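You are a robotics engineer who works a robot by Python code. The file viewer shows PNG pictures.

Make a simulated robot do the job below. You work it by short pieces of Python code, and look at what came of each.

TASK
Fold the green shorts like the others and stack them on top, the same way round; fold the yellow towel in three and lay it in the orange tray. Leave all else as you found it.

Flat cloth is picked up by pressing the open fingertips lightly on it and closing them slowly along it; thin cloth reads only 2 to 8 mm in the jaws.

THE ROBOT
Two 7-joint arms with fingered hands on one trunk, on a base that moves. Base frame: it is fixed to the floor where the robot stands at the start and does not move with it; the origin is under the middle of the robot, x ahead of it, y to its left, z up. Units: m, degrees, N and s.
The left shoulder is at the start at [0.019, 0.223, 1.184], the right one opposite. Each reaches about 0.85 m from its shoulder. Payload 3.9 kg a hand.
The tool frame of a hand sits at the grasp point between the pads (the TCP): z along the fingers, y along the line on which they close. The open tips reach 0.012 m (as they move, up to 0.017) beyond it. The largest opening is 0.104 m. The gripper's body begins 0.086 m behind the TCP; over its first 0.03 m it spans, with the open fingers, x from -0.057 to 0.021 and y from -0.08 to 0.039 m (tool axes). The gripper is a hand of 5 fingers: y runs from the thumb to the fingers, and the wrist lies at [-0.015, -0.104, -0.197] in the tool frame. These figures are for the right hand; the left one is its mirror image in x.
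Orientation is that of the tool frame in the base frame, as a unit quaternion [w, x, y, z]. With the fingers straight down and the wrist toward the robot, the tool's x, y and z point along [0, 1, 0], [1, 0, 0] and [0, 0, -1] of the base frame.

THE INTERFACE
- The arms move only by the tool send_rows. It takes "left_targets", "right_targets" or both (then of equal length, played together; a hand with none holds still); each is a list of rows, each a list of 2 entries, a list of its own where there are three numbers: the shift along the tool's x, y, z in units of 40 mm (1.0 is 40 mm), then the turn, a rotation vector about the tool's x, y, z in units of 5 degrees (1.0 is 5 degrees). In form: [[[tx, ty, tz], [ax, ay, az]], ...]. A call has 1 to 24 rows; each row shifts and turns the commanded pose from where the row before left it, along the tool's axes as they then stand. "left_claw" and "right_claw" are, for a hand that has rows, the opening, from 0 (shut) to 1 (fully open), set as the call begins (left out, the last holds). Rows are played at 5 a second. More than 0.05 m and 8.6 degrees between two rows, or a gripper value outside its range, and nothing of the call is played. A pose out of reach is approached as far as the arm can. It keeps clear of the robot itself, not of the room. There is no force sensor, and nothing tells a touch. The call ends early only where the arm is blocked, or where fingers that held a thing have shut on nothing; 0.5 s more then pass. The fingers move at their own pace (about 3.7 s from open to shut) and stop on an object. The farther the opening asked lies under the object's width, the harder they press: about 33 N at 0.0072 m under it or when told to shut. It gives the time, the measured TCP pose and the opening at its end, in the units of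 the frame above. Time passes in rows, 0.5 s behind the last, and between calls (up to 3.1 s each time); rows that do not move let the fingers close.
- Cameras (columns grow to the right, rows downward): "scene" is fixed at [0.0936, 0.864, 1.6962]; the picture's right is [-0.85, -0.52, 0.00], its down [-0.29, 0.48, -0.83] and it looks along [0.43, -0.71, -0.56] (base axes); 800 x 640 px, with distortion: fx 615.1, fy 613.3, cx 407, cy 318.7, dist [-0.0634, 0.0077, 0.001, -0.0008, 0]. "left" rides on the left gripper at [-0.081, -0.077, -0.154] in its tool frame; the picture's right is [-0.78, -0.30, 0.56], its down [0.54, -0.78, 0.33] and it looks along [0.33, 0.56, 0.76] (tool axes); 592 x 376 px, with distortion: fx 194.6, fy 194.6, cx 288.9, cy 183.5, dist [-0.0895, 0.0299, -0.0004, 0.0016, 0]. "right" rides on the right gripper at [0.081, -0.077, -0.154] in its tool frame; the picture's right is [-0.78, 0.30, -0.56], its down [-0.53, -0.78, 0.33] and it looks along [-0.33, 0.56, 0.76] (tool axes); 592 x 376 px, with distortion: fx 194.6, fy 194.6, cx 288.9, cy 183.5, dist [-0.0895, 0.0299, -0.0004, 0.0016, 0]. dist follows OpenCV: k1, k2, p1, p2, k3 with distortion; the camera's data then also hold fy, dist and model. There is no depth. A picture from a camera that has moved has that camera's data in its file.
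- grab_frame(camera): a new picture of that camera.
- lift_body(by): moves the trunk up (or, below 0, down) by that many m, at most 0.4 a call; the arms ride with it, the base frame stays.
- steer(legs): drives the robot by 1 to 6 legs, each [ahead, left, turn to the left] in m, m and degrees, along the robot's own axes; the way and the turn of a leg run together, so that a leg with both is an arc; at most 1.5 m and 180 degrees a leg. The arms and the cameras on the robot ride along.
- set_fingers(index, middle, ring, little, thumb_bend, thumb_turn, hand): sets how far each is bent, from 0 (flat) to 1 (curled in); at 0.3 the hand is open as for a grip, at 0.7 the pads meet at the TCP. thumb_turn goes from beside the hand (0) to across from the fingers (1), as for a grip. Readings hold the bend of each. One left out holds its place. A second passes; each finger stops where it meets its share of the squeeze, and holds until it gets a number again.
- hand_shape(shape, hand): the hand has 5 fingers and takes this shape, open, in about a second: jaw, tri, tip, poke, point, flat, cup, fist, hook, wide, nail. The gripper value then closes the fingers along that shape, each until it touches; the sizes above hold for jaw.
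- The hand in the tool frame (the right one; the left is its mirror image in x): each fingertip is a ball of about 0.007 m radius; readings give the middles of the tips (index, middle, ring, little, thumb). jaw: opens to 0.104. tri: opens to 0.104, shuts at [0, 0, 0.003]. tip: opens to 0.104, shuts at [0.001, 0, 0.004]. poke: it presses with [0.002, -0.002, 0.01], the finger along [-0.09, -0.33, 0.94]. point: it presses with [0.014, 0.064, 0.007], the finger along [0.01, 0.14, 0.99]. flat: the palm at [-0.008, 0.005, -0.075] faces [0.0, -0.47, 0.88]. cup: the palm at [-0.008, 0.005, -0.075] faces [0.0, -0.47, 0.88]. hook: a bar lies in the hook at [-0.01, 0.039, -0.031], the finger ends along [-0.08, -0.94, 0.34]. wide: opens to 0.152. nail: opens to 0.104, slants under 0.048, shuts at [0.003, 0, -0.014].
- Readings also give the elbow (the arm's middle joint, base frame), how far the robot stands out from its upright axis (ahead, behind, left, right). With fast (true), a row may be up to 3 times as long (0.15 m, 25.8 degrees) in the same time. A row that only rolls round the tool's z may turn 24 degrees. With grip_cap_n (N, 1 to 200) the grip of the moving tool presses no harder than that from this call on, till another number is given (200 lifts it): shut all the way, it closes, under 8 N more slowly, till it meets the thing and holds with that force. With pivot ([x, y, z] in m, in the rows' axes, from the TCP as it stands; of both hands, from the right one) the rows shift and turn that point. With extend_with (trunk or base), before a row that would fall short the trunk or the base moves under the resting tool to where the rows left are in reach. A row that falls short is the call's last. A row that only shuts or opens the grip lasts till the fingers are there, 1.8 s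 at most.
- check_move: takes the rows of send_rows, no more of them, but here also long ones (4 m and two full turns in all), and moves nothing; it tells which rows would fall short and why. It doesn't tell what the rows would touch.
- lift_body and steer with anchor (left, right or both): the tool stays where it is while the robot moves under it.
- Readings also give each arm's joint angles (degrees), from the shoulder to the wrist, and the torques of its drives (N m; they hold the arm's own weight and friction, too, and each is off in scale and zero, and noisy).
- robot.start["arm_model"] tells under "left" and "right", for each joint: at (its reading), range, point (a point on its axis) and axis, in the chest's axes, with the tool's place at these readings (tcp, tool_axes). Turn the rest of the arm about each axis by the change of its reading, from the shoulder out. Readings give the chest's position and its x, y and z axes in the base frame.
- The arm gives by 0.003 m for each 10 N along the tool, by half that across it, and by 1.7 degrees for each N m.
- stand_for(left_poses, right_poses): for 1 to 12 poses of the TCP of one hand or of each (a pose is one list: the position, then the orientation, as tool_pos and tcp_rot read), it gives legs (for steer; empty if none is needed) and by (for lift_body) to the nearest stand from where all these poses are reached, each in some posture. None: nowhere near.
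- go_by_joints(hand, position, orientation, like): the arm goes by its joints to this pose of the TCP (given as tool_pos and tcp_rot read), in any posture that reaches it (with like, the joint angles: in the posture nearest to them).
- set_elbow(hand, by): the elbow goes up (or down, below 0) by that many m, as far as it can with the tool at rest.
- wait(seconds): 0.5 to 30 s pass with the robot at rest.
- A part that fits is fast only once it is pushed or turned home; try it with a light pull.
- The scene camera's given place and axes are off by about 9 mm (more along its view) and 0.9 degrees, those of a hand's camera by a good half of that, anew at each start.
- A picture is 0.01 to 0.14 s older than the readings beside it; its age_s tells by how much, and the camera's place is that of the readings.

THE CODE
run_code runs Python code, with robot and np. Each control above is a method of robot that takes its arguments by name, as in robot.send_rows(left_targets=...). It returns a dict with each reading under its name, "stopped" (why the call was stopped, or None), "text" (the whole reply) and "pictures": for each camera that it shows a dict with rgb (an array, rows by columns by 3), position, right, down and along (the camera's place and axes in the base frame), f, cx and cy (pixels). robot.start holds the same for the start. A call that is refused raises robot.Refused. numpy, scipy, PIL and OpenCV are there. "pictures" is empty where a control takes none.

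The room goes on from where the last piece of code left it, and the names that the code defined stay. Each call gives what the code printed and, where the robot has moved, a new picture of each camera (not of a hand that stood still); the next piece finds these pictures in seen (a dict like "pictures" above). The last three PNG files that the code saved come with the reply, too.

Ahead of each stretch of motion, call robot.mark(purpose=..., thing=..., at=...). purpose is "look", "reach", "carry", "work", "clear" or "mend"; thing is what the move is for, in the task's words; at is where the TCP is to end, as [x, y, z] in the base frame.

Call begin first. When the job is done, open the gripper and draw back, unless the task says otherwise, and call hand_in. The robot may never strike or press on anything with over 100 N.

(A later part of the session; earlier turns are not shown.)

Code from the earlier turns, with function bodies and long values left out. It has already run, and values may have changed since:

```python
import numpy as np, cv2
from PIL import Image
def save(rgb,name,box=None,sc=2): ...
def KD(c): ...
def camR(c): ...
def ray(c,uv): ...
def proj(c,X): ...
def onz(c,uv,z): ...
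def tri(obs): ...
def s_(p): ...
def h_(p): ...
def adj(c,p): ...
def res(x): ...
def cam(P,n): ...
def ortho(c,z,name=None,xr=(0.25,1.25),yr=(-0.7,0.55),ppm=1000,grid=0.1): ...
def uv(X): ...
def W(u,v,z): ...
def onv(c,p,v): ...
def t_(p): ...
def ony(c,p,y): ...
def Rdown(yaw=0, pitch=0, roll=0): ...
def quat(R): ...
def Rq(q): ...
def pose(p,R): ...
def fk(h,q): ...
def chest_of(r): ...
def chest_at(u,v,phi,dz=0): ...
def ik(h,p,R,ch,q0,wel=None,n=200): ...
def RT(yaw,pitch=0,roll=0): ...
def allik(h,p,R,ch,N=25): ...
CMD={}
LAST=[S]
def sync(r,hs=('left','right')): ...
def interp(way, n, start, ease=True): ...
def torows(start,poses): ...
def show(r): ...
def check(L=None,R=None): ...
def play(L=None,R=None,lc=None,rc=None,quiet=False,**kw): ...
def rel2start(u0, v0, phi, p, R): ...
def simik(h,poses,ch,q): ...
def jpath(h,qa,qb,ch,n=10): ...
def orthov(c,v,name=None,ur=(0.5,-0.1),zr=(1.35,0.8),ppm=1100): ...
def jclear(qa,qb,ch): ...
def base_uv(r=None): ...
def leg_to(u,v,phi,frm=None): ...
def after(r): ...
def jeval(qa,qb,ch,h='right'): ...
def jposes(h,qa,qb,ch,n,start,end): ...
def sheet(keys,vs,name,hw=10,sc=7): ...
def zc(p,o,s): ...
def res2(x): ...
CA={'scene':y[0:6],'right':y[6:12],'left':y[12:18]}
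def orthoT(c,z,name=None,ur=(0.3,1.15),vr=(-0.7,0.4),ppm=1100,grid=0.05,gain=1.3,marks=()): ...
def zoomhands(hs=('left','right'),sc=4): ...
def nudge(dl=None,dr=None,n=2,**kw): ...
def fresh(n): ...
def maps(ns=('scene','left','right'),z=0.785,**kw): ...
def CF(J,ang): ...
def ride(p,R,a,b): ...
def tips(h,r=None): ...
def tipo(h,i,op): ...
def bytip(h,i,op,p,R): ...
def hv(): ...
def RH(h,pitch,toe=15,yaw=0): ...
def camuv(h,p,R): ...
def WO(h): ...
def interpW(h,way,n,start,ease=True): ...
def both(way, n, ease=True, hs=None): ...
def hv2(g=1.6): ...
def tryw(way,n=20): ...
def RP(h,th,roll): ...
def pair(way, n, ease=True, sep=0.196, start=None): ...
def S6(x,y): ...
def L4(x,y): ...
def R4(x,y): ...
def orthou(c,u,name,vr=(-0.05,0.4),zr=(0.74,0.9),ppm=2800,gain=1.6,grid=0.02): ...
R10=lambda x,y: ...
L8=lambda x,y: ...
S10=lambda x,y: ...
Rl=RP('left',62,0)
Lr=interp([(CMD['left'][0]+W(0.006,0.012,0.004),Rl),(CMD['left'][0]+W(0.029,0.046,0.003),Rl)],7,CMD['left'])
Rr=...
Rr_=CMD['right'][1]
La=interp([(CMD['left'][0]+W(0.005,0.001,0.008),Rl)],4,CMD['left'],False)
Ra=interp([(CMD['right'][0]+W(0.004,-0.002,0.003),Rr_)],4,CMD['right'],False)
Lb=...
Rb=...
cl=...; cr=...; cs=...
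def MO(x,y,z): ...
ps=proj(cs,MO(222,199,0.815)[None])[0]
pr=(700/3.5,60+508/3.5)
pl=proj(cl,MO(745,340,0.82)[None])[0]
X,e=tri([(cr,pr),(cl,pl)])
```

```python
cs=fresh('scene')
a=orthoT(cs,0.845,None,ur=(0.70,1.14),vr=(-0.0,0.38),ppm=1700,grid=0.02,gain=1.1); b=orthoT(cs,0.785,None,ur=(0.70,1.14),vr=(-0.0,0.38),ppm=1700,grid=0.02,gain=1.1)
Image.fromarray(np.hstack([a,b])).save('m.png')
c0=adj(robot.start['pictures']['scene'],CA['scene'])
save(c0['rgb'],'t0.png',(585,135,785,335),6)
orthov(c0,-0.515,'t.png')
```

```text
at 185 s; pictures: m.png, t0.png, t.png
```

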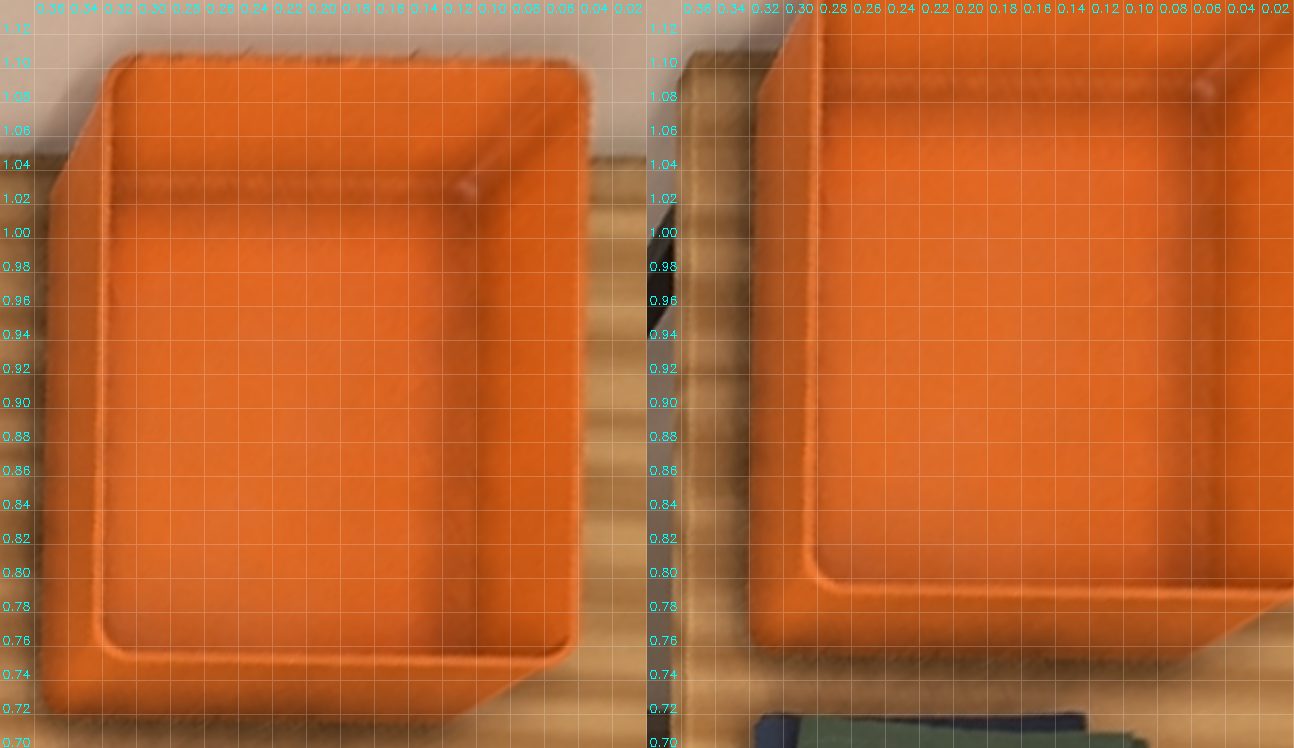

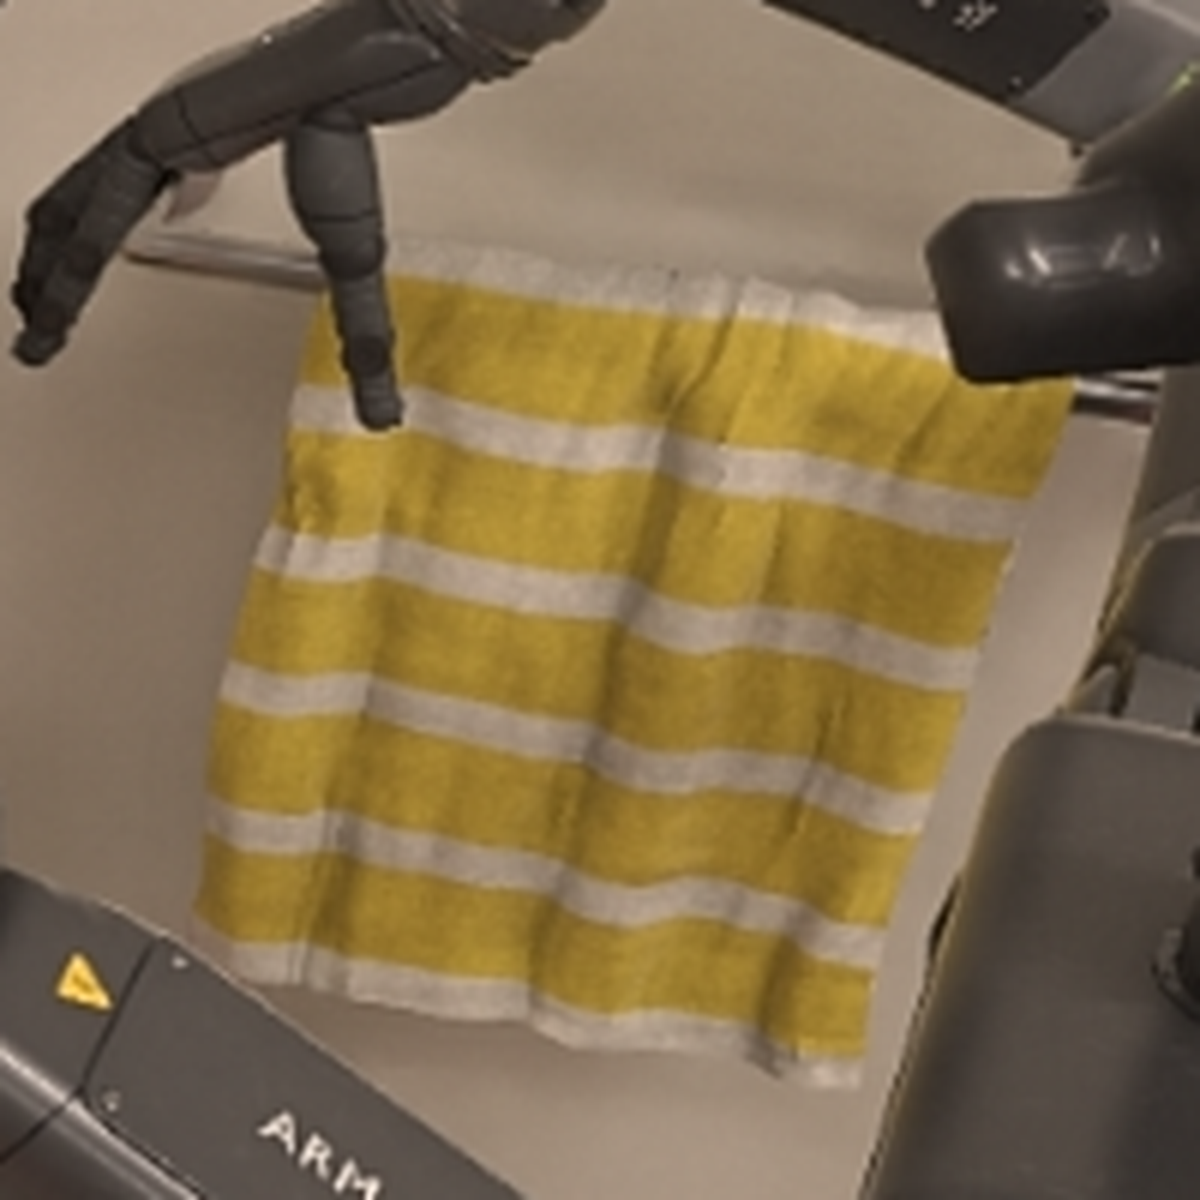

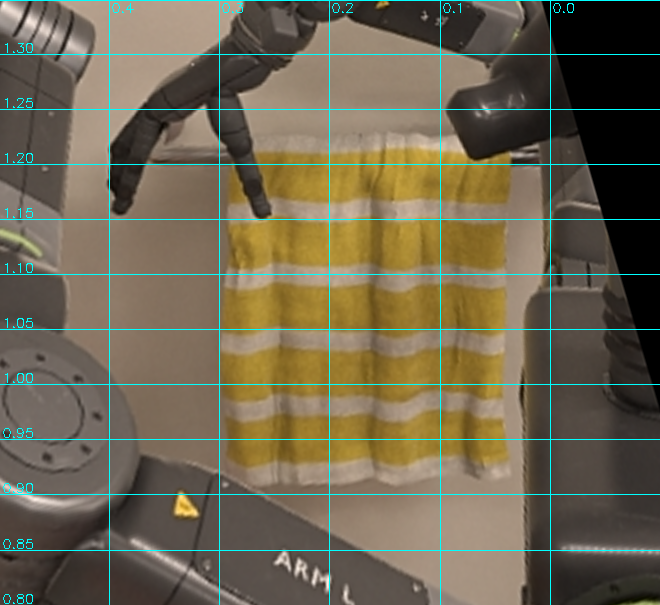

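```python
def rel(st,f,l,z):
    a=np.radians(st[2]); return W(st[0]+f*np.cos(a)-l*np.sin(a),st[1]+f*np.sin(a)+l*np.cos(a),z)
B0=tuple(base_uv()); B1=(0.165,-0.04,-90)
print(B0)
ch=chest_of(LAST[0]); qR=LAST[0]['right_joint angles']; qL=LAST[0]['left_joint angles']
Lr=interpW('left',[(rel(B0,0.37,0.19,1.08),RH('left',8,50,B0[2]))],14,CMD['left'])
Rr=interpW('right',[(rel(B0,0.37,-0.19,1.08),RH('right',8,50,B0[2]))],14,CMD['right'])
qL1=simik('left',Lr,ch,qL); qR1=simik('right',Rr,ch,qR); check(Lr,Rr)
leg=leg_to(*B1); print(leg)
def along(B,leg,t):
    th=np.radians(leg[2]*t); a=np.radians(B[2])+th/2; k=np.sinc(th/2/np.pi)*t
    return (B[0]+k*(leg[0]*np.cos(a)-leg[1]*np.sin(a)),B[1]+k*(leg[0]*np.sin(a)+leg[1]*np.cos(a)),B[2]+leg[2]*t)
def armpts(h,q,ch,pose):
    P=fk(h,q)[2]@ch[1].T+ch[0]; s=1 if h=='right' else -1
    return dict(sh=P[1],elbow=P[3],wrist=P[5],tip=pose[0]+pose[1]@[0,0.04,0],knuck=pose[0]+pose[1]@[0,0.06,-0.05],cam=pose[0]+pose[1]@[s*0.081,-0.077,-0.154])
pts=armpts('right',qR1,ch,Rr[-1])
for t in np.linspace(0,1,9):
    B=along(B0,leg,t); print(np.round(B,3),'knee',np.round(uv(rel(B,-0.37,0,0))[:2],2),{k:np.round(uv(ride(p,np.eye(3),B0,B)[0]),2).tolist() for k,p in pts.items() if k in('elbow','wrist','knuck','tip')})
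ch1=chest_at(*B1)
for h,q,s,P in (('left',qL1,1,Lr[-1]),('right',qR1,-1,Rr[-1])):
    st=ride(P[0],P[1],B0,B1)
    way=interp([(W(0.17+s*0.17,-0.51,1.10),RH(h,0,63,-90)),(W(0.17+s*0.11,-0.51,1.10),RH(h,0,63,-90)),(W(0.17+s*0.12,-0.42,1.2),RH(h,10,63,-90)),(W(0.17+s*0.125,-0.38,1.5),RH(h,25,63,-90))],18,st)
    simik(h,way,ch1,q)
```

```text
(np.float64(-0.007139764657546405), np.float64(0.05561936497870909), np.float64(-7.8))
left 0 [-21.  45.  10. 133.   3. -32.  52.] 0.0 0.0 elbow [0.0016 0.52   0.9642] wrist [0.263  0.3786 1.0231]
left 3 [-20.  54.  10. 135.  17. -36.  56.] 0.0 0.0 elbow [0.0263 0.5494 0.9978] wrist [0.2683 0.3766 1.0558]
left 6 [-17.  64.  11. 138.  36. -38.  62.] 0.0 0.0 elbow [0.0557 0.576  1.0436] wrist [0.2751 0.3741 1.0975]
left 9 [-14.  73.  13. 139.  57. -37.  65.] 0.0 0.0 elbow [0.0799 0.5923 1.0917] wrist [0.282  0.3716 1.1391]
left 12 [-10.  80.  14. 138.  76. -34.  64.] 0.0 0.0 elbow [0.0941 0.5987 1.1271] wrist [0.2873 0.3696 1.1717]
left 13 [ -9.  81.  14. 138.  80. -34.  64.] 0.0 0.0 elbow [0.0969 0.5996 1.1354] wrist [0.2886 0.3691 1.1796]
right 0 [ 55.  38. -67. 110.  12. -43.  57.] 0.0 0.0 elbow [ 0.1732 -0.3778  1.0305] wrist [ 0.3549 -0.1372  1.0611]
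right 3 [ 54.  47. -63. 119.  21. -43.  62.] 0.0 0.0 elbow [ 0.1378 -0.4148  1.0473] wrist [ 0.3212 -0.1766  1.0859]
right 6 [ 52.  61. -59. 128.  35. -40.  70.] 0.0 0.0 elbow [ 0.0833 -0.4562  1.0823] wrist [ 0.2782 -0.2268  1.1174]
right 9 [ 52.  77. -55. 134.  53. -32.  74.] 0.0 0.0 elbow [ 0.015  -0.4848  1.1364] wrist [ 0.2353 -0.277   1.149 ]
right 12 [ 53.  91. -55. 137.  77. -23.  66.] 0.0 0.0 elbow [-0.0471 -0.4892  1.1871] wrist [ 0.2016 -0.3164  1.1737]
right 13 [ 54.  94. -55. 137.  87. -21.  61.] 0.0 0.0 elbow [-0.0624 -0.4872  1.1992] wrist [ 0.1934 -0.3259  1.1797]
every row is in reach
[0.20210803405310068, 0.07295834151434685, -82.2]
[-0.007  0.056 -7.8  ] knee [-0.37  0.11] {'elbow': [-0.06, -0.49, 1.2], 'wrist': [0.19, -0.33, 1.18], 'tip': [0.37, -0.19, 1.09], 'knuck': [0.38, -0.23, 1.12]}
[  0.019   0.059 -18.075] knee [-0.33  0.17] {'elbow': [-0.13, -0.47, 1.2], 'wrist': [0.15, -0.35, 1.18], 'tip': [0.35, -0.25, 1.09], 'knuck': [0.35, -0.29, 1.12]}
[  0.046   0.057 -28.35 ] knee [-0.28  0.23] {'elbow': [-0.2, -0.43, 1.2], 'wrist': [0.1, -0.37, 1.18], 'tip': [0.32, -0.3, 1.09], 'knuck': [0.31, -0.35, 1.12]}
[  0.072   0.051 -38.625] knee [-0.22  0.28] {'elbow': [-0.25, -0.39, 1.2], 'wrist': [0.05, -0.38, 1.18], 'tip': [0.27, -0.35, 1.09], 'knuck': [0.26, -0.39, 1.12]}
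[  0.097   0.04  -48.9  ] knee [-0.15  0.32] {'elbow': [-0.3, -0.33, 1.2], 'wrist': [-0.0, -0.38, 1.18], 'tip': [0.22, -0.39, 1.09], 'knuck': [0.2, -0.43, 1.12]}
[  0.119   0.025 -59.175] knee [-0.07  0.34] {'elbow': [-0.34, -0.27, 1.2], 'wrist': [-0.05, -0.37, 1.18], 'tip': [0.17, -0.42, 1.09], 'knuck': [0.14, -0.46, 1.12]}
[  0.138   0.006 -69.45 ] knee [0.01 0.35] {'elbow': [-0.37, -0.2, 1.2], 'wrist': [-0.1, -0.35, 1.18], 'tip': [0.1, -0.44, 1.09], 'knuck': [0.07, -0.47, 1.12]}
[  0.154  -0.016 -79.725] knee [0.09 0.35] {'elbow': [-0.38, -0.13, 1.2], 'wrist': [-0.15, -0.32, 1.18], 'tip': [0.04, -0.45, 1.09], 'knuck': [0.0, -0.47, 1.12]}
[  0.165  -0.04  -90.   ] knee [0.16 0.33] {'elbow': [-0.38, -0.06, 1.2], 'wrist': [-0.19, -0.29, 1.18], 'tip': [-0.03, -0.45, 1.09], 'knuck': [-0.06, -0.46, 1.12]}
left 0 [-15.  93.  14. 134.  89. -20.  62.] 0.0 0.0 elbow [ 0.715  -0.0863  1.2024] wrist [ 0.5176 -0.3151  1.1795]
left 3 [-58. 108.  53. 116. 135. -14.  30.] 0.0 0.0 elbow [ 0.695  -0.1666  1.2329] wrist [ 0.5174 -0.4055  1.1762]
left 6 [-31. 118.  28. 128. 138.   2.  36.] 0.0 0.0 elbow [ 0.6725 -0.1648  1.3111] wrist [ 0.4667 -0.3628  1.21  ]
left 9 [  3. 118.  12. 136. 143.  -3.  40.] 0.0 0.0 elbow [ 0.6756 -0.0755  1.3423] wrist [ 0.4733 -0.2961  1.2953]
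left 12 [ 13. 121.  21. 127. 149. -15.  44.] 0.0 0.0 elbow [ 0.6664 -0.0446  1.3579] wrist [ 0.4752 -0.2761  1.3986]
left 15 [ 14. 124.  32. 116. 154. -24.  44.] 0.0 0.0 elbow [ 0.6529 -0.0378  1.3773] wrist [ 0.4768 -0.2605  1.4832]
left 17 [ 12. 127.  36. 108. 157. -28.  43.] 0.0 0.0 elbow [ 0.6432 -0.0383  1.3899] wrist [ 0.4776 -0.2531  1.5249]
right 0 [ 55.  89. -54. 134.  87. -25.  62.] 0.0 0.0 elbow [-0.385  -0.0866  1.1797] wrist [-0.1856 -0.3147  1.1795]
right 3 [ 59.  71. -53. 117.  98. -32.  58.] 0.0 0.0 elbow [-0.3625 -0.1691  1.1284] wrist [-0.1791 -0.4055  1.1762]
right 6 [ 63.  69. -51. 128.  77. -35.  82.] 0.0 0.0 elbow [-0.3572 -0.1836  1.1303] wrist [-0.1267 -0.3638  1.2093]
right 9 [ 73.  75. -42. 137.  84. -40.  88.] 0.0 0.0 elbow [-0.3708 -0.1578  1.1671] wrist [-0.1333 -0.2963  1.2946]
right 12 [ 91.  66. -37. 128.  92. -56.  87.] 0.0 0.0 elbow [-0.352  -0.2054  1.1986] wrist [-0.1352 -0.2761  1.3982]
right 15 [106.  57. -37. 116.  94. -66.  85.] 0.0 0.0 elbow [-0.3249 -0.241   1.2463] wrist [-0.1368 -0.2605  1.4831]
right 17 [113.  52. -37. 109.  94. -70.  83.] 0.0 0.0 elbow [-0.3087 -0.252   1.2748] wrist [-0.1376 -0.2531  1.5249]
at 185 s; pictures: scene
```

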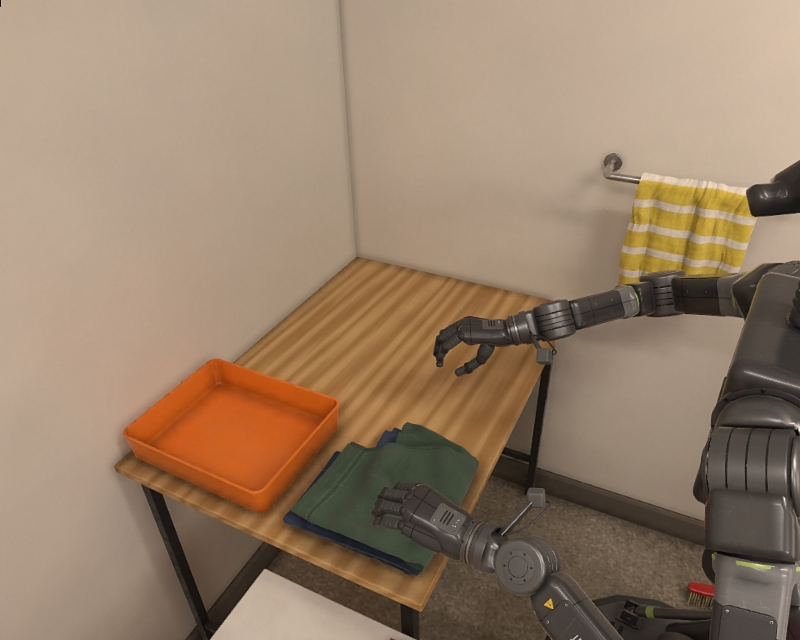

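```python
def simq(h,poses,ch,q,tag=''):
    E=0; qs=[]
    for p,R in poses:
        q,e,ea,P=ik(h,p,R,ch,q); E=max(E,e); qs.append(q)
    print(tag,h,np.round(q).astype(int).tolist(),'maxerr',round(E,1),'elbow',np.round(uv(P[3]),2),'wrist',np.round(uv(P[5]),2),'q6',np.round([min(a[5] for a in qs),max(a[5] for a in qs)]),'q4max',round(max(a[3] for a in qs)))
    return q
B1=(0.165,-0.02,-90); ch1=chest_at(*B1); leg=leg_to(*B1)
for (f,l,z,pt,toe) in ((0.42,0.18,0.93,30,15),(0.40,0.16,0.92,20,20),(0.42,0.16,0.92,35,5)):
    print('---',f,l,z,pt,toe)
    for h,q0,s in (('left',qL,1),('right',qR,-1)):
        way=interp([(rel(B0,f,s*l,z+(0.02 if s>0 else 0)),RH(h,pt,toe,B0[2]))],10,CMD[h])
        q=simq(h,way,ch,q0,'ready')
        if h=='right':
            pts=armpts(h,q,ch,way[-1])
            print('   min v',{k:round(min(uv(ride(p,np.eye(3),B0,along(B0,leg,t))[0])[1] for t in np.linspace(0,1,15)),3) for k,p in pts.items()})
        st=ride(*way[-1],B0,B1)
        w2=interp([(W(0.17+s*0.17,-0.51,1.10),RH(h,0,63,-90)),(W(0.17+s*0.11,-0.51,1.10),RH(h,0,63,-90))],14,st)
        q=simq(h,w2,ch1,q,'grasp')
        w3=interp([(W(0.17+s*0.12,-0.44,1.2),RH(h,10,63,-90)),(W(0.17+s*0.125,-0.42,1.5),RH(h,25,63,-90))],14,w2[-1])
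        q=simq(h,w3,ch1,q,'lift ')
```

```text
--- 0.42 0.18 0.93 30 15
ready left [1, 39, -16, 140, 8, -60, 47] maxerr 0.0 elbow [0.09 0.47 0.92] wrist [0.26 0.27 1.06] q6 [-60. -33.] q4max 140
grasp left [36, 35, -12, 115, 71, -67, 60] maxerr 0.0 elbow [ 0.57 -0.21  0.97] wrist [ 0.46 -0.41  1.18] q6 [-68. -59.] q4max 140
lift  left [98, 33, -15, 101, 78, -86, 72] maxerr 0.0 elbow [ 0.56 -0.31  1.23] wrist [ 0.48 -0.29  1.52] q6 [-86. -68.] q4max 129
ready right [26, 66, -54, 138, -8, -54, 88] maxerr 0.0 elbow [ 0.01 -0.46  1.05] wrist [ 0.19 -0.22  1.04] q6 [-54. -44.] q4max 138
   min v {'sh': np.float64(-0.162), 'elbow': np.float64(-0.462), 'wrist': np.float64(-0.291), 'tip': np.float64(-0.478), 'knuck': np.float64(-0.473), 'cam': np.float64(-0.289)}
grasp right [58, 58, -49, 115, 80, -38, 72] maxerr 0.0 elbow [-0.33 -0.2   1.09] wrist [-0.12 -0.41  1.18] q6 [-53. -33.] q4max 138
lift  right [108, 47, -37, 101, 90, -68, 75] maxerr 0.0 elbow [-0.29 -0.26  1.26] wrist [-0.14 -0.29  1.52] q6 [-68. -38.] q4max 130
--- 0.4 0.16 0.92 20 20
ready left [5, 37, -16, 141, 19, -68, 47] maxerr 0.6 elbow [0.1  0.47 0.92] wrist [0.26 0.26 1.07] q6 [-68. -33.] q4max 141
grasp left [35, 31, -8, 115, 69, -72, 59] maxerr 0.0 elbow [ 0.55 -0.21  0.96] wrist [ 0.46 -0.41  1.18] q6 [-73. -68.] q4max 141
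lift  left [97, 30, -12, 101, 76, -89, 71] maxerr 0.0 elbow [ 0.55 -0.32  1.23] wrist [ 0.48 -0.29  1.52] q6 [-89. -73.] q4max 129
ready right [31, 66, -56, 139, 7, -54, 86] maxerr 0.0 elbow [ 0.02 -0.46  1.06] wrist [ 0.2  -0.22  1.05] q6 [-55. -44.] q4max 139
   min v {'sh': np.float64(-0.162), 'elbow': np.float64(-0.463), 'wrist': np.float64(-0.292), 'tip': np.float64(-0.459), 'knuck': np.float64(-0.463), 'cam': np.float64(-0.289)}
grasp right [58, 58, -49, 115, 80, -38, 72] maxerr 0.0 elbow [-0.33 -0.2   1.09] wrist [-0.12 -0.41  1.18] q6 [-53. -34.] q4max 139
lift  right [108, 47, -36, 101, 90, -68, 75] maxerr 0.0 elbow [-0.29 -0.26  1.26] wrist [-0.14 -0.29  1.52] q6 [-68. -38.] q4max 130
--- 0.42 0.16 0.92 35 5
ready left [-1, 25, -23, 140, -14, -63, 38] maxerr 0.0 elbow [0.06 0.41 0.88] wrist [0.24 0.22 1.04] q6 [-63. -33.] q4max 140
grasp left [35, 22, -1, 115, 64, -81, 55] maxerr 0.7 elbow [ 0.51 -0.22  0.94] wrist [ 0.46 -0.41  1.18] q6 [-82. -65.] q4max 141
lift  left [96, 24, -6, 101, 71, -96, 69] maxerr 0.0 elbow [ 0.52 -0.34  1.23] wrist [ 0.48 -0.29  1.52] q6 [-96. -82.] q4max 129
ready right [26, 54, -60, 138, -22, -70, 81] maxerr 0.0 elbow [ 0.04 -0.43  1.  ] wrist [ 0.19 -0.16  1.02] q6 [-70. -45.] q4max 138
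   min v {'sh': np.float64(-0.162), 'elbow': np.float64(-0.428), 'wrist': np.float64(-0.254), 'tip': np.float64(-0.474), 'knuck': np.float64(-0.462), 'cam': np.float64(-0.285)}
grasp right [55, 57, -45, 115, 79, -40, 71] maxerr 0.0 elbow [-0.32 -0.2   1.08] wrist [-0.12 -0.41  1.18] q6 [-69. -37.] q4max 139
lift  right [107, 46, -34, 101, 89, -70, 75] maxerr 0.0 elbow [-0.28 -0.27  1.26] wrist [-0.14 -0.29  1.52] q6 [-70. -41.] q4max 130
at 185 s; pictures: none, as the robot has not moved
```

```python
Lr=interp([(rel(B0,0.43,0.18,0.94),RH('left',36,8,B0[2]))],9,CMD['left'])
Rr=interp([(rel(B0,0.43,-0.15,0.905),RH('right',44,0,B0[2]-4))],9,CMD['right'])
ql=simq('left',Lr,ch,qL); q=simq('right',Rr,ch,qR)
pts=armpts('right',q,ch,Rr[-1])
print('   min v',{k:round(min(uv(ride(p,np.eye(3),B0,along(B0,leg,t))[0])[1] for t in np.linspace(0,1,15)),3) for k,p in pts.items()})
print('knee max v',max(uv(rel(along(B0,leg,t),-0.37,0,0))[1] for t in np.linspace(0,1,15)))
if check(Lr,Rr):
    robot.mark(purpose='reach',thing='yellow towel',at=[float(x) for x in W(0.17,-0.515,1.10)])
    r=play(Lr,Rr,0.3,0.3)
    print(r['stands out'])
```

```text
left [-2, 30, -18, 139, -7, -57, 41] maxerr 0.0 elbow [0.06 0.44 0.9 ] wrist [0.25 0.24 1.03] q6 [-57. -33.] q4max 139
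 right [21, 44, -63, 131, -42, -76, 80] maxerr 0.0 elbow [ 0.04 -0.39  0.95] wrist [ 0.19 -0.12  0.97] q6 [-76. -46.] q4max 131
   min v {'sh': np.float64(-0.162), 'elbow': np.float64(-0.386), 'wrist': np.float64(-0.239), 'tip': np.float64(-0.479), 'knuck': np.float64(-0.459), 'cam': np.float64(-0.294)}
knee max v 0.3689605409777422
every row is in reach
t 188.1 base [-0.0132, 0.0545, -1.5] chest [-0.0357, 0.0578, 1.1852]
left uvz [0.4432, 0.1735, 0.9405] err mm [0.1, -2.1, 0.5] [-0.1, -0.0, -0.1] open 0.0302 elbow [0.0655 0.4385 0.9   ] 
   q [-1.7, 31.0, -18.3, 138.6, -7.1, -56.7, 42.2] tq [5.28, 5.2, 3.19, 5.88, -0.26, 0.88, -0.23]
right uvz [0.3989, -0.1526, 0.9049] err mm [0.5, -1.2, -0.1] [0.2, -0.2, -0.1] open 0.033 elbow [ 0.0379 -0.3855  0.948 ] 
   q [19.8, 43.0, -61.3, 131.0, -42.6, -75.7, 79.7] tq [7.89, 4.62, 3.6, 5.64, -1.0, 0.07, 0.07]
[0.47, 0.37, 0.46, 0.51]
at 188 s; pictures: scene, right, left
```

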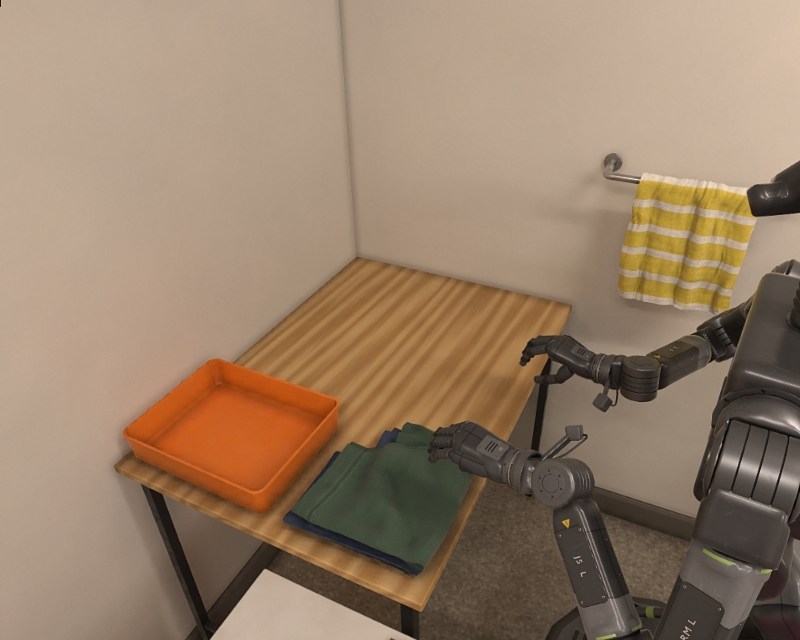

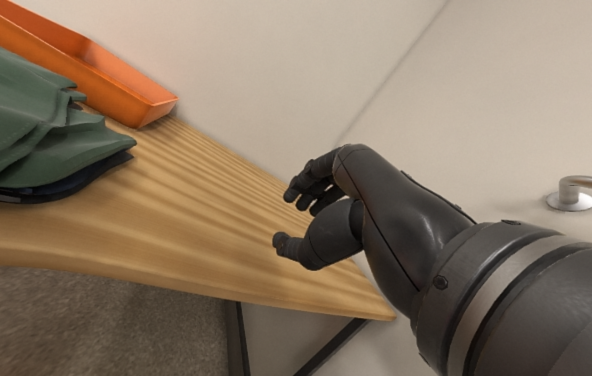

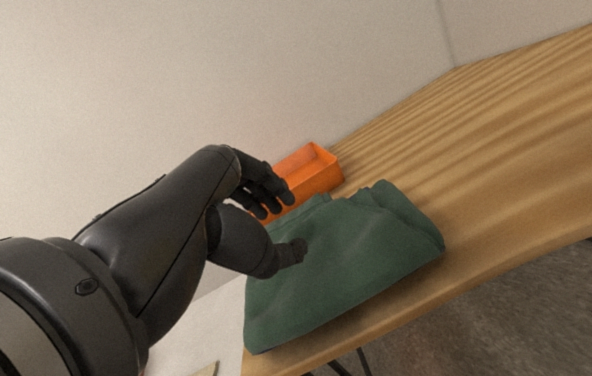

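```python
ch=chest_of(LAST[0])
Lr=interp([(rel(B0,0.425,0.185,1.085),RH('left',10,55,B0[2]))],9,CMD['left'])
ql=simq('left',Lr,ch,LAST[0]['left_joint angles'])
if check(Lr,None):
    r=play(Lr,None)
    if uv(r['left_elbow'])[2]>0.93:
        B1=(0.165,-0.03,-90); leg=leg_to(*B1); print(leg)
        r=after(robot.steer(legs=[leg]))
        cs,cl,cr=fresh('scene'),fresh('left'),fresh('right')
        save(cl['rgb'],'l.png',None,2.3); save(cr['rgb'],'r.png',None,2.3)
```

```text
left [18, 46, 4, 128, 76, -63, 49] maxerr 0.0 elbow [0.15 0.5  0.97] wrist [0.34 0.37 1.17] q6 [-63. -58.] q4max 140
every row is in reach
t 191.1 base [-0.0132, 0.0545, -1.5] chest [-0.0353, 0.0583, 1.1852]
left uvz [0.438, 0.1782, 1.0854] err mm [-0.7, -3.1, 0.4] [0.1, -0.2, 0.2] open 0.0302 elbow [0.1543 0.5041 0.976 ] 
   q [17.7, 47.1, 3.5, 128.2, 75.9, -61.9, 50.3] tq [8.54, 8.17, 4.54, 3.32, 0.31, 0.97, -0.24]
right uvz [0.3987, -0.152, 0.9042] err mm [0.3, -0.6, -0.8] [0.3, -0.1, -0.1] open 0.033 elbow [ 0.0369 -0.3854  0.948 ] 
   q [19.7, 43.0, -61.4, 131.0, -42.7, -75.7, 79.7] tq [8.19, 4.23, 3.85, 5.21, -0.96, 0.13, 0.05]
[0.19388512218145804, 0.08013164474004356, -82.2]
t 195.1 base [0.1644, -0.0071, -83.6] chest [0.1621, 0.0151, 1.1852]
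left uvz [0.3447, -0.448, 1.0856] err mm [0.0, 0.0, 0.0] [0.0, 0.0, 0.0] open 0.0302 elbow [ 0.6266 -0.1205  0.976 ] 
   q [17.8, 47.1, 3.5, 128.2, 75.9, -61.9, 50.3] tq [7.59, 8.11, 5.15, 3.17, 0.34, 1.09, -0.24]
right uvz [0.0124, -0.4564, 0.9043] err mm [0.0, 0.0, 0.0] [0.0, 0.0, 0.0] open 0.033 elbow [-0.2701 -0.1322  0.948 ] 
   q [19.7, 43.0, -61.4, 131.0, -42.7, -75.7, 79.7] tq [8.11, 3.27, 4.19, 5.22, -0.94, 0.06, -0.01]
base uv [  0.163  -0.025 -89.9  ] out [0.48, 0.37, 0.54, 0.51]
at 195 s; pictures: scene, right, left, l.png, r.png
```

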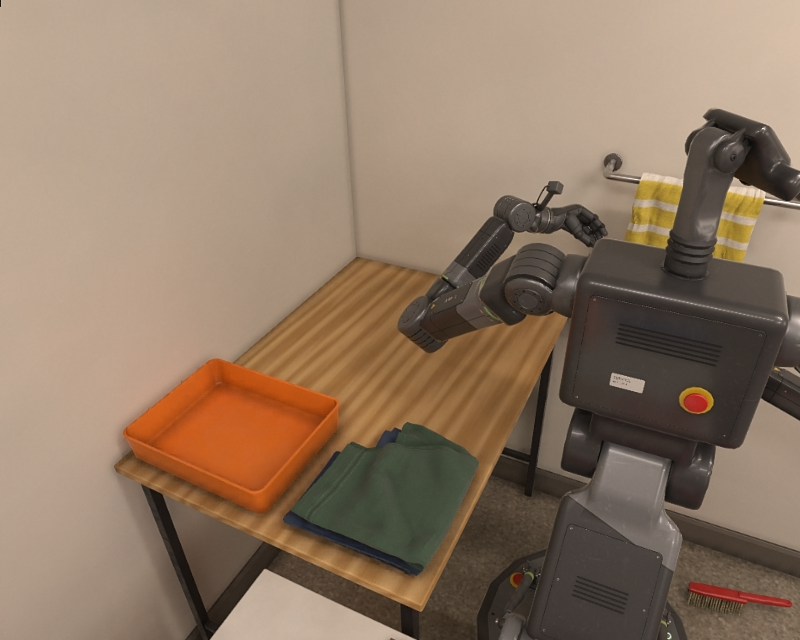

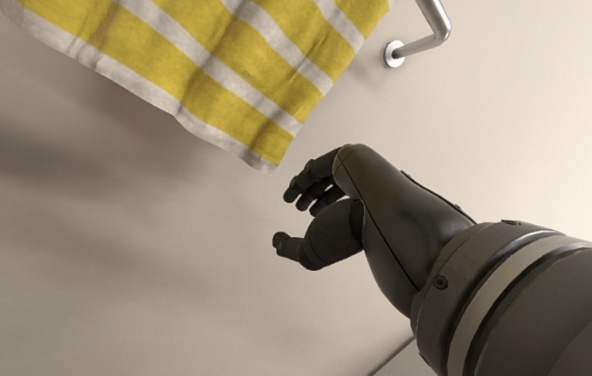

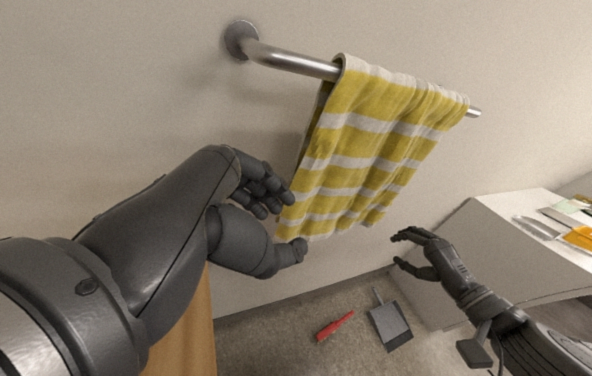

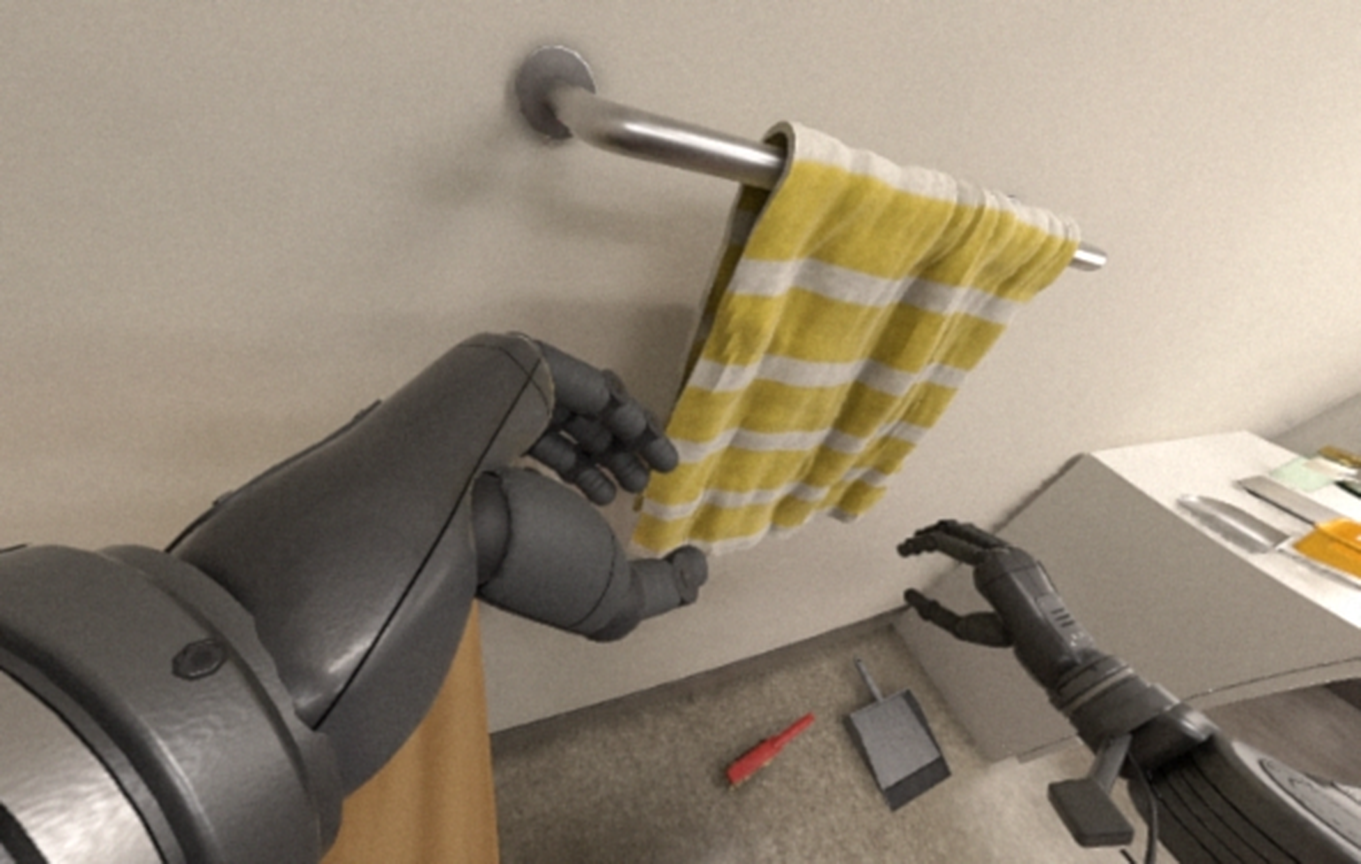

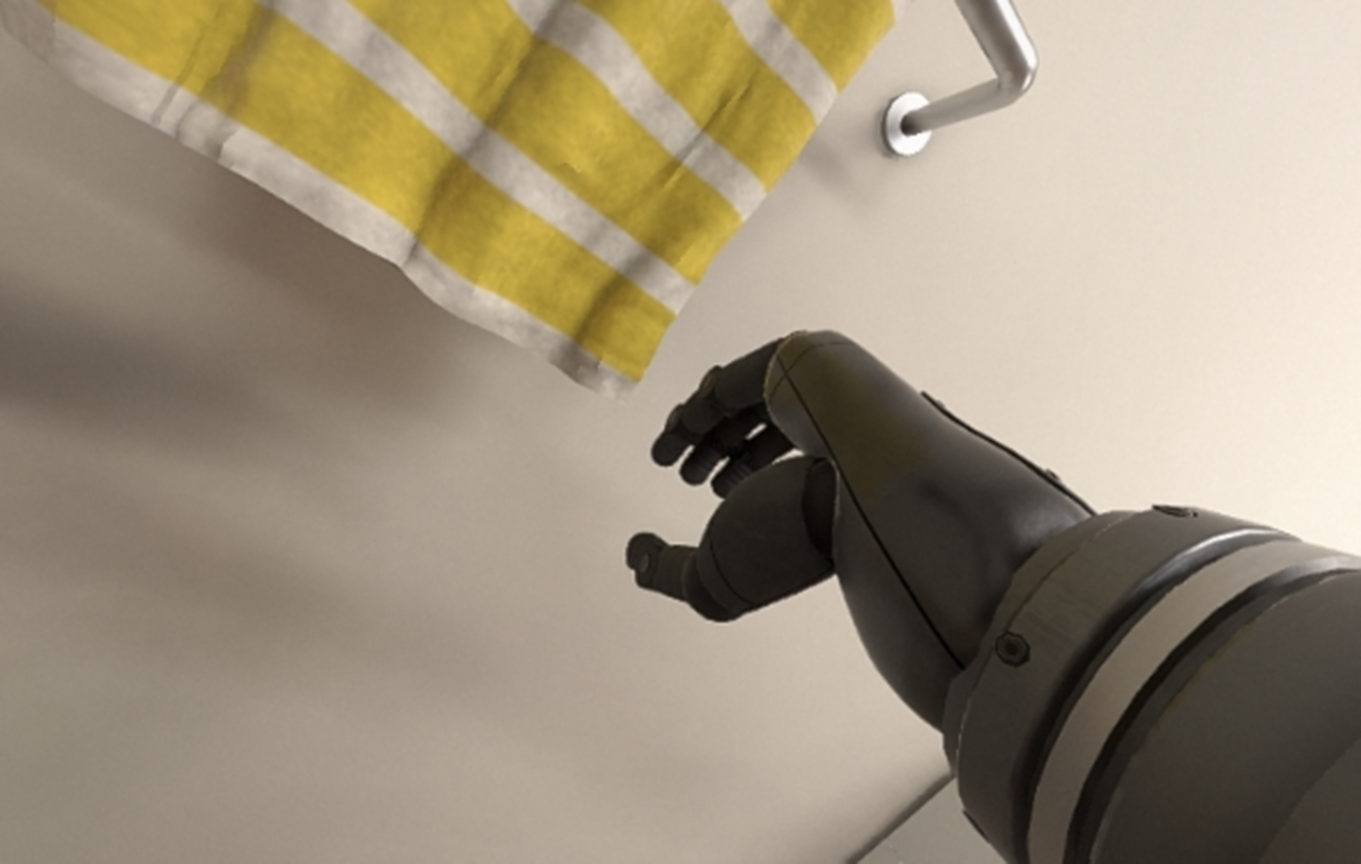

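```python
P23=lambda x,y:(x/2.3,y/2.3)
print('cab floor corner',uv(onz(cl,P23(992,762),0)),'floor at wall',uv(onz(cl,P23(895,618),0)),'top at wall',uv(onv(cl,P23(1087,455),-0.66)),'right cam edge',uv(onv(cr,P23(900,818),-0.667)))
print('brush',uv(onz(cl,P23(732,778),0.02)),uv(onz(cl,P23(812,715),0.02)),'pan',uv(onz(cl,P23(893,808),0.01)),uv(onz(cl,P23(845,715),0.01)))
X,e=tri([(cl,P23(630,552)),(cr,P23(10,25))]); print('bottom left',uv(X),e)
X,e=tri([(cl,P23(880,505)),(cr,P23(632,392))]); print('bottom right',uv(X),e)
X,e=tri([(cl,P23(1105,260)),(cr,P23(1022,85))]); print('rail right end',uv(X),e)
X,e=tri([(cl,P23(555,90)),(cs,(612,162))]); print('left rose',uv(X),e)
X,e=tri([(cl,P23(785,122)),(cs,(642,173))]); print('towel top left',uv(X),e)
save(np.clip(cl['rgb']*1.5,0,255),'l.png',(255,40,385,255),6)
print(uv(cl['position']),uv(cr['position']))
a=orthov(cl,-0.515,None,ur=(0.42,-0.1),zr=(1.3,0.85),ppm=1400); b=orthov(cr,-0.515,None,ur=(0.42,-0.1),zr=(1.3,0.85),ppm=1400)
Image.fromarray(np.hstack([a,b])).save('t.png')
```

```text
cab floor corner [-0.8844 -0.1871  0.    ] floor at wall [-0.9046 -0.6252  0.    ] top at wall [-1.0964 -0.66    0.7423] right cam edge [-0.9896 -0.667   0.4794]
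brush [-0.1113 -0.4114  0.02  ] [-0.3964 -0.4644  0.02  ] pan [-0.4899 -0.2185  0.01  ] [-0.5015 -0.4336  0.01  ]
bottom left [ 0.291  -0.5384  0.9063] [0.0026, 0.0026]
bottom right [ 0.0295 -0.5204  0.9299] [0.0058, 0.0058]
rail right end [-0.0535 -0.543   1.201 ] [0.0029, 0.0029]
left rose [ 0.369  -0.6334  1.2018] [0.0012, 0.0012]
towel top left [ 0.2888 -0.5393  1.2186] [0.0015, 0.0015]
[ 0.4202 -0.349   1.2232] [ 0.1036 -0.2985  0.9631]
at 195 s; pictures: l.png, t.png
```

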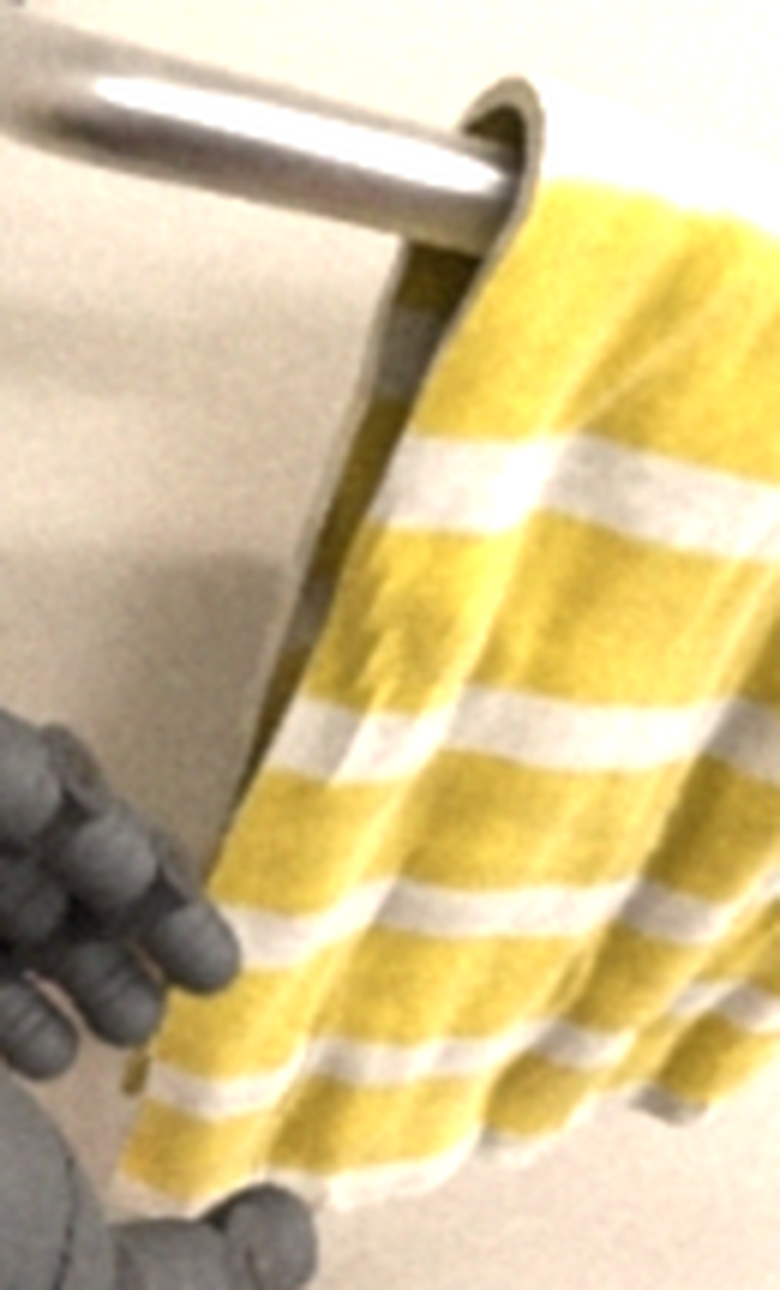

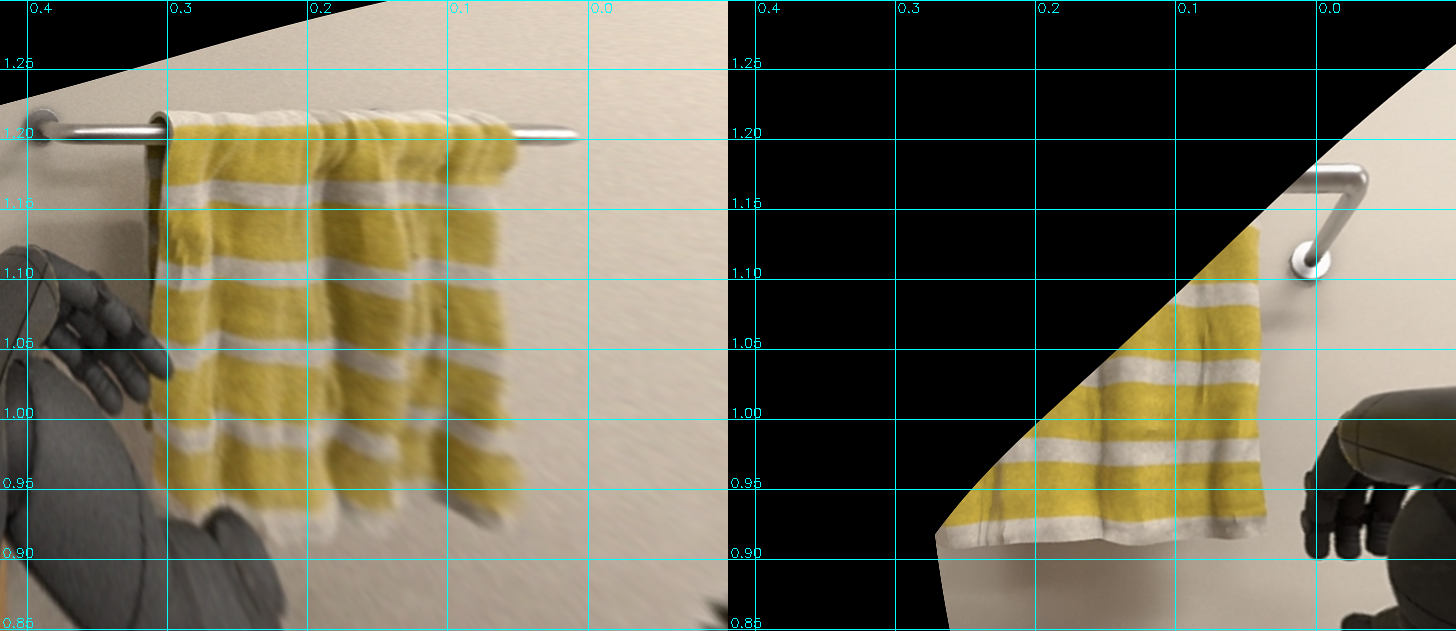

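```python
ch=chest_of(LAST[0]); qR=LAST[0]['right_joint angles']; qL=LAST[0]['left_joint angles']
RS=lambda h,pitch=0,toe=72,yaw=-90: RH(h,pitch,toe,yaw)
Lr=interp([(W(0.335,-0.515,1.125),RS('left'))],16,CMD['left'])
Rr=interp([(W(-0.012,-0.47,1.02),RS('right',20,38)),(W(-0.015,-0.515,1.125),RS('right'))],16,CMD['right'])
simq('left',Lr,ch,qL); simq('right',Rr,ch,qR)
if check(Lr,Rr):
    r=play(Lr,Rr)
    cl,cr=fresh('left'),fresh('right')
    save(np.clip(cl['rgb']*1.5,0,255),'l.png',(230,20,450,300),4.5); save(np.clip(cr['rgb']*1.3,0,255),'r.png',(130,20,350,300),4.5)
    print(tips('left')); print(tips('right'))
```

```text
left [33, 39, -4, 110, 85, -64, 54] maxerr 0.0 elbow [ 0.59 -0.19  0.98] wrist [ 0.53 -0.41  1.17] q6 [-64. -62.] q4max 128
 right [49, 68, -41, 110, 112, -32, 46] maxerr 0.0 elbow [-0.36 -0.15  1.11] wrist [-0.21 -0.41  1.17] q6 [-73. -26.] q4max 138
every row is in reach
t 199.6 base [0.1643, -0.0071, -83.6] chest [0.1613, 0.0137, 1.1851]
left uvz [0.3346, -0.5152, 1.1248] err mm [-0.4, -0.3, -0.2] [-0.0, -0.3, 0.1] open 0.0302 elbow [ 0.5949 -0.1884  0.978 ] 
   q [32.8, 39.7, -3.8, 110.2, 85.2, -63.5, 54.0] tq [11.5, 7.39, 4.97, 4.02, 0.66, 0.99, -0.31]
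right uvz [-0.0157, -0.5146, 1.1247] err mm [-0.7, 0.3, -0.3] [0.1, 0.0, 0.2] open 0.033 elbow [-0.3612 -0.1553  1.114 ] 
   q [52.7, 69.3, -44.8, 110.1, 113.5, -31.0, 45.5] tq [12.54, 6.45, 6.1, 1.01, 0.26, 0.91, 0.0]
[[ 0.3295 -0.5386  1.1293]
 [ 0.3344 -0.5382  1.1131]
 [ 0.3436 -0.5383  1.0991]
 [ 0.3591 -0.5397  1.0879]
 [ 0.3325 -0.491   1.1244]]
[[-0.0102 -0.538   1.129 ]
 [-0.015  -0.5373  1.1131]
 [-0.0241 -0.5381  1.0985]
 [-0.0408 -0.5397  1.0871]
 [-0.0137 -0.4919  1.1241]]
at 200 s; pictures: scene, right, left, l.png, r.png
```

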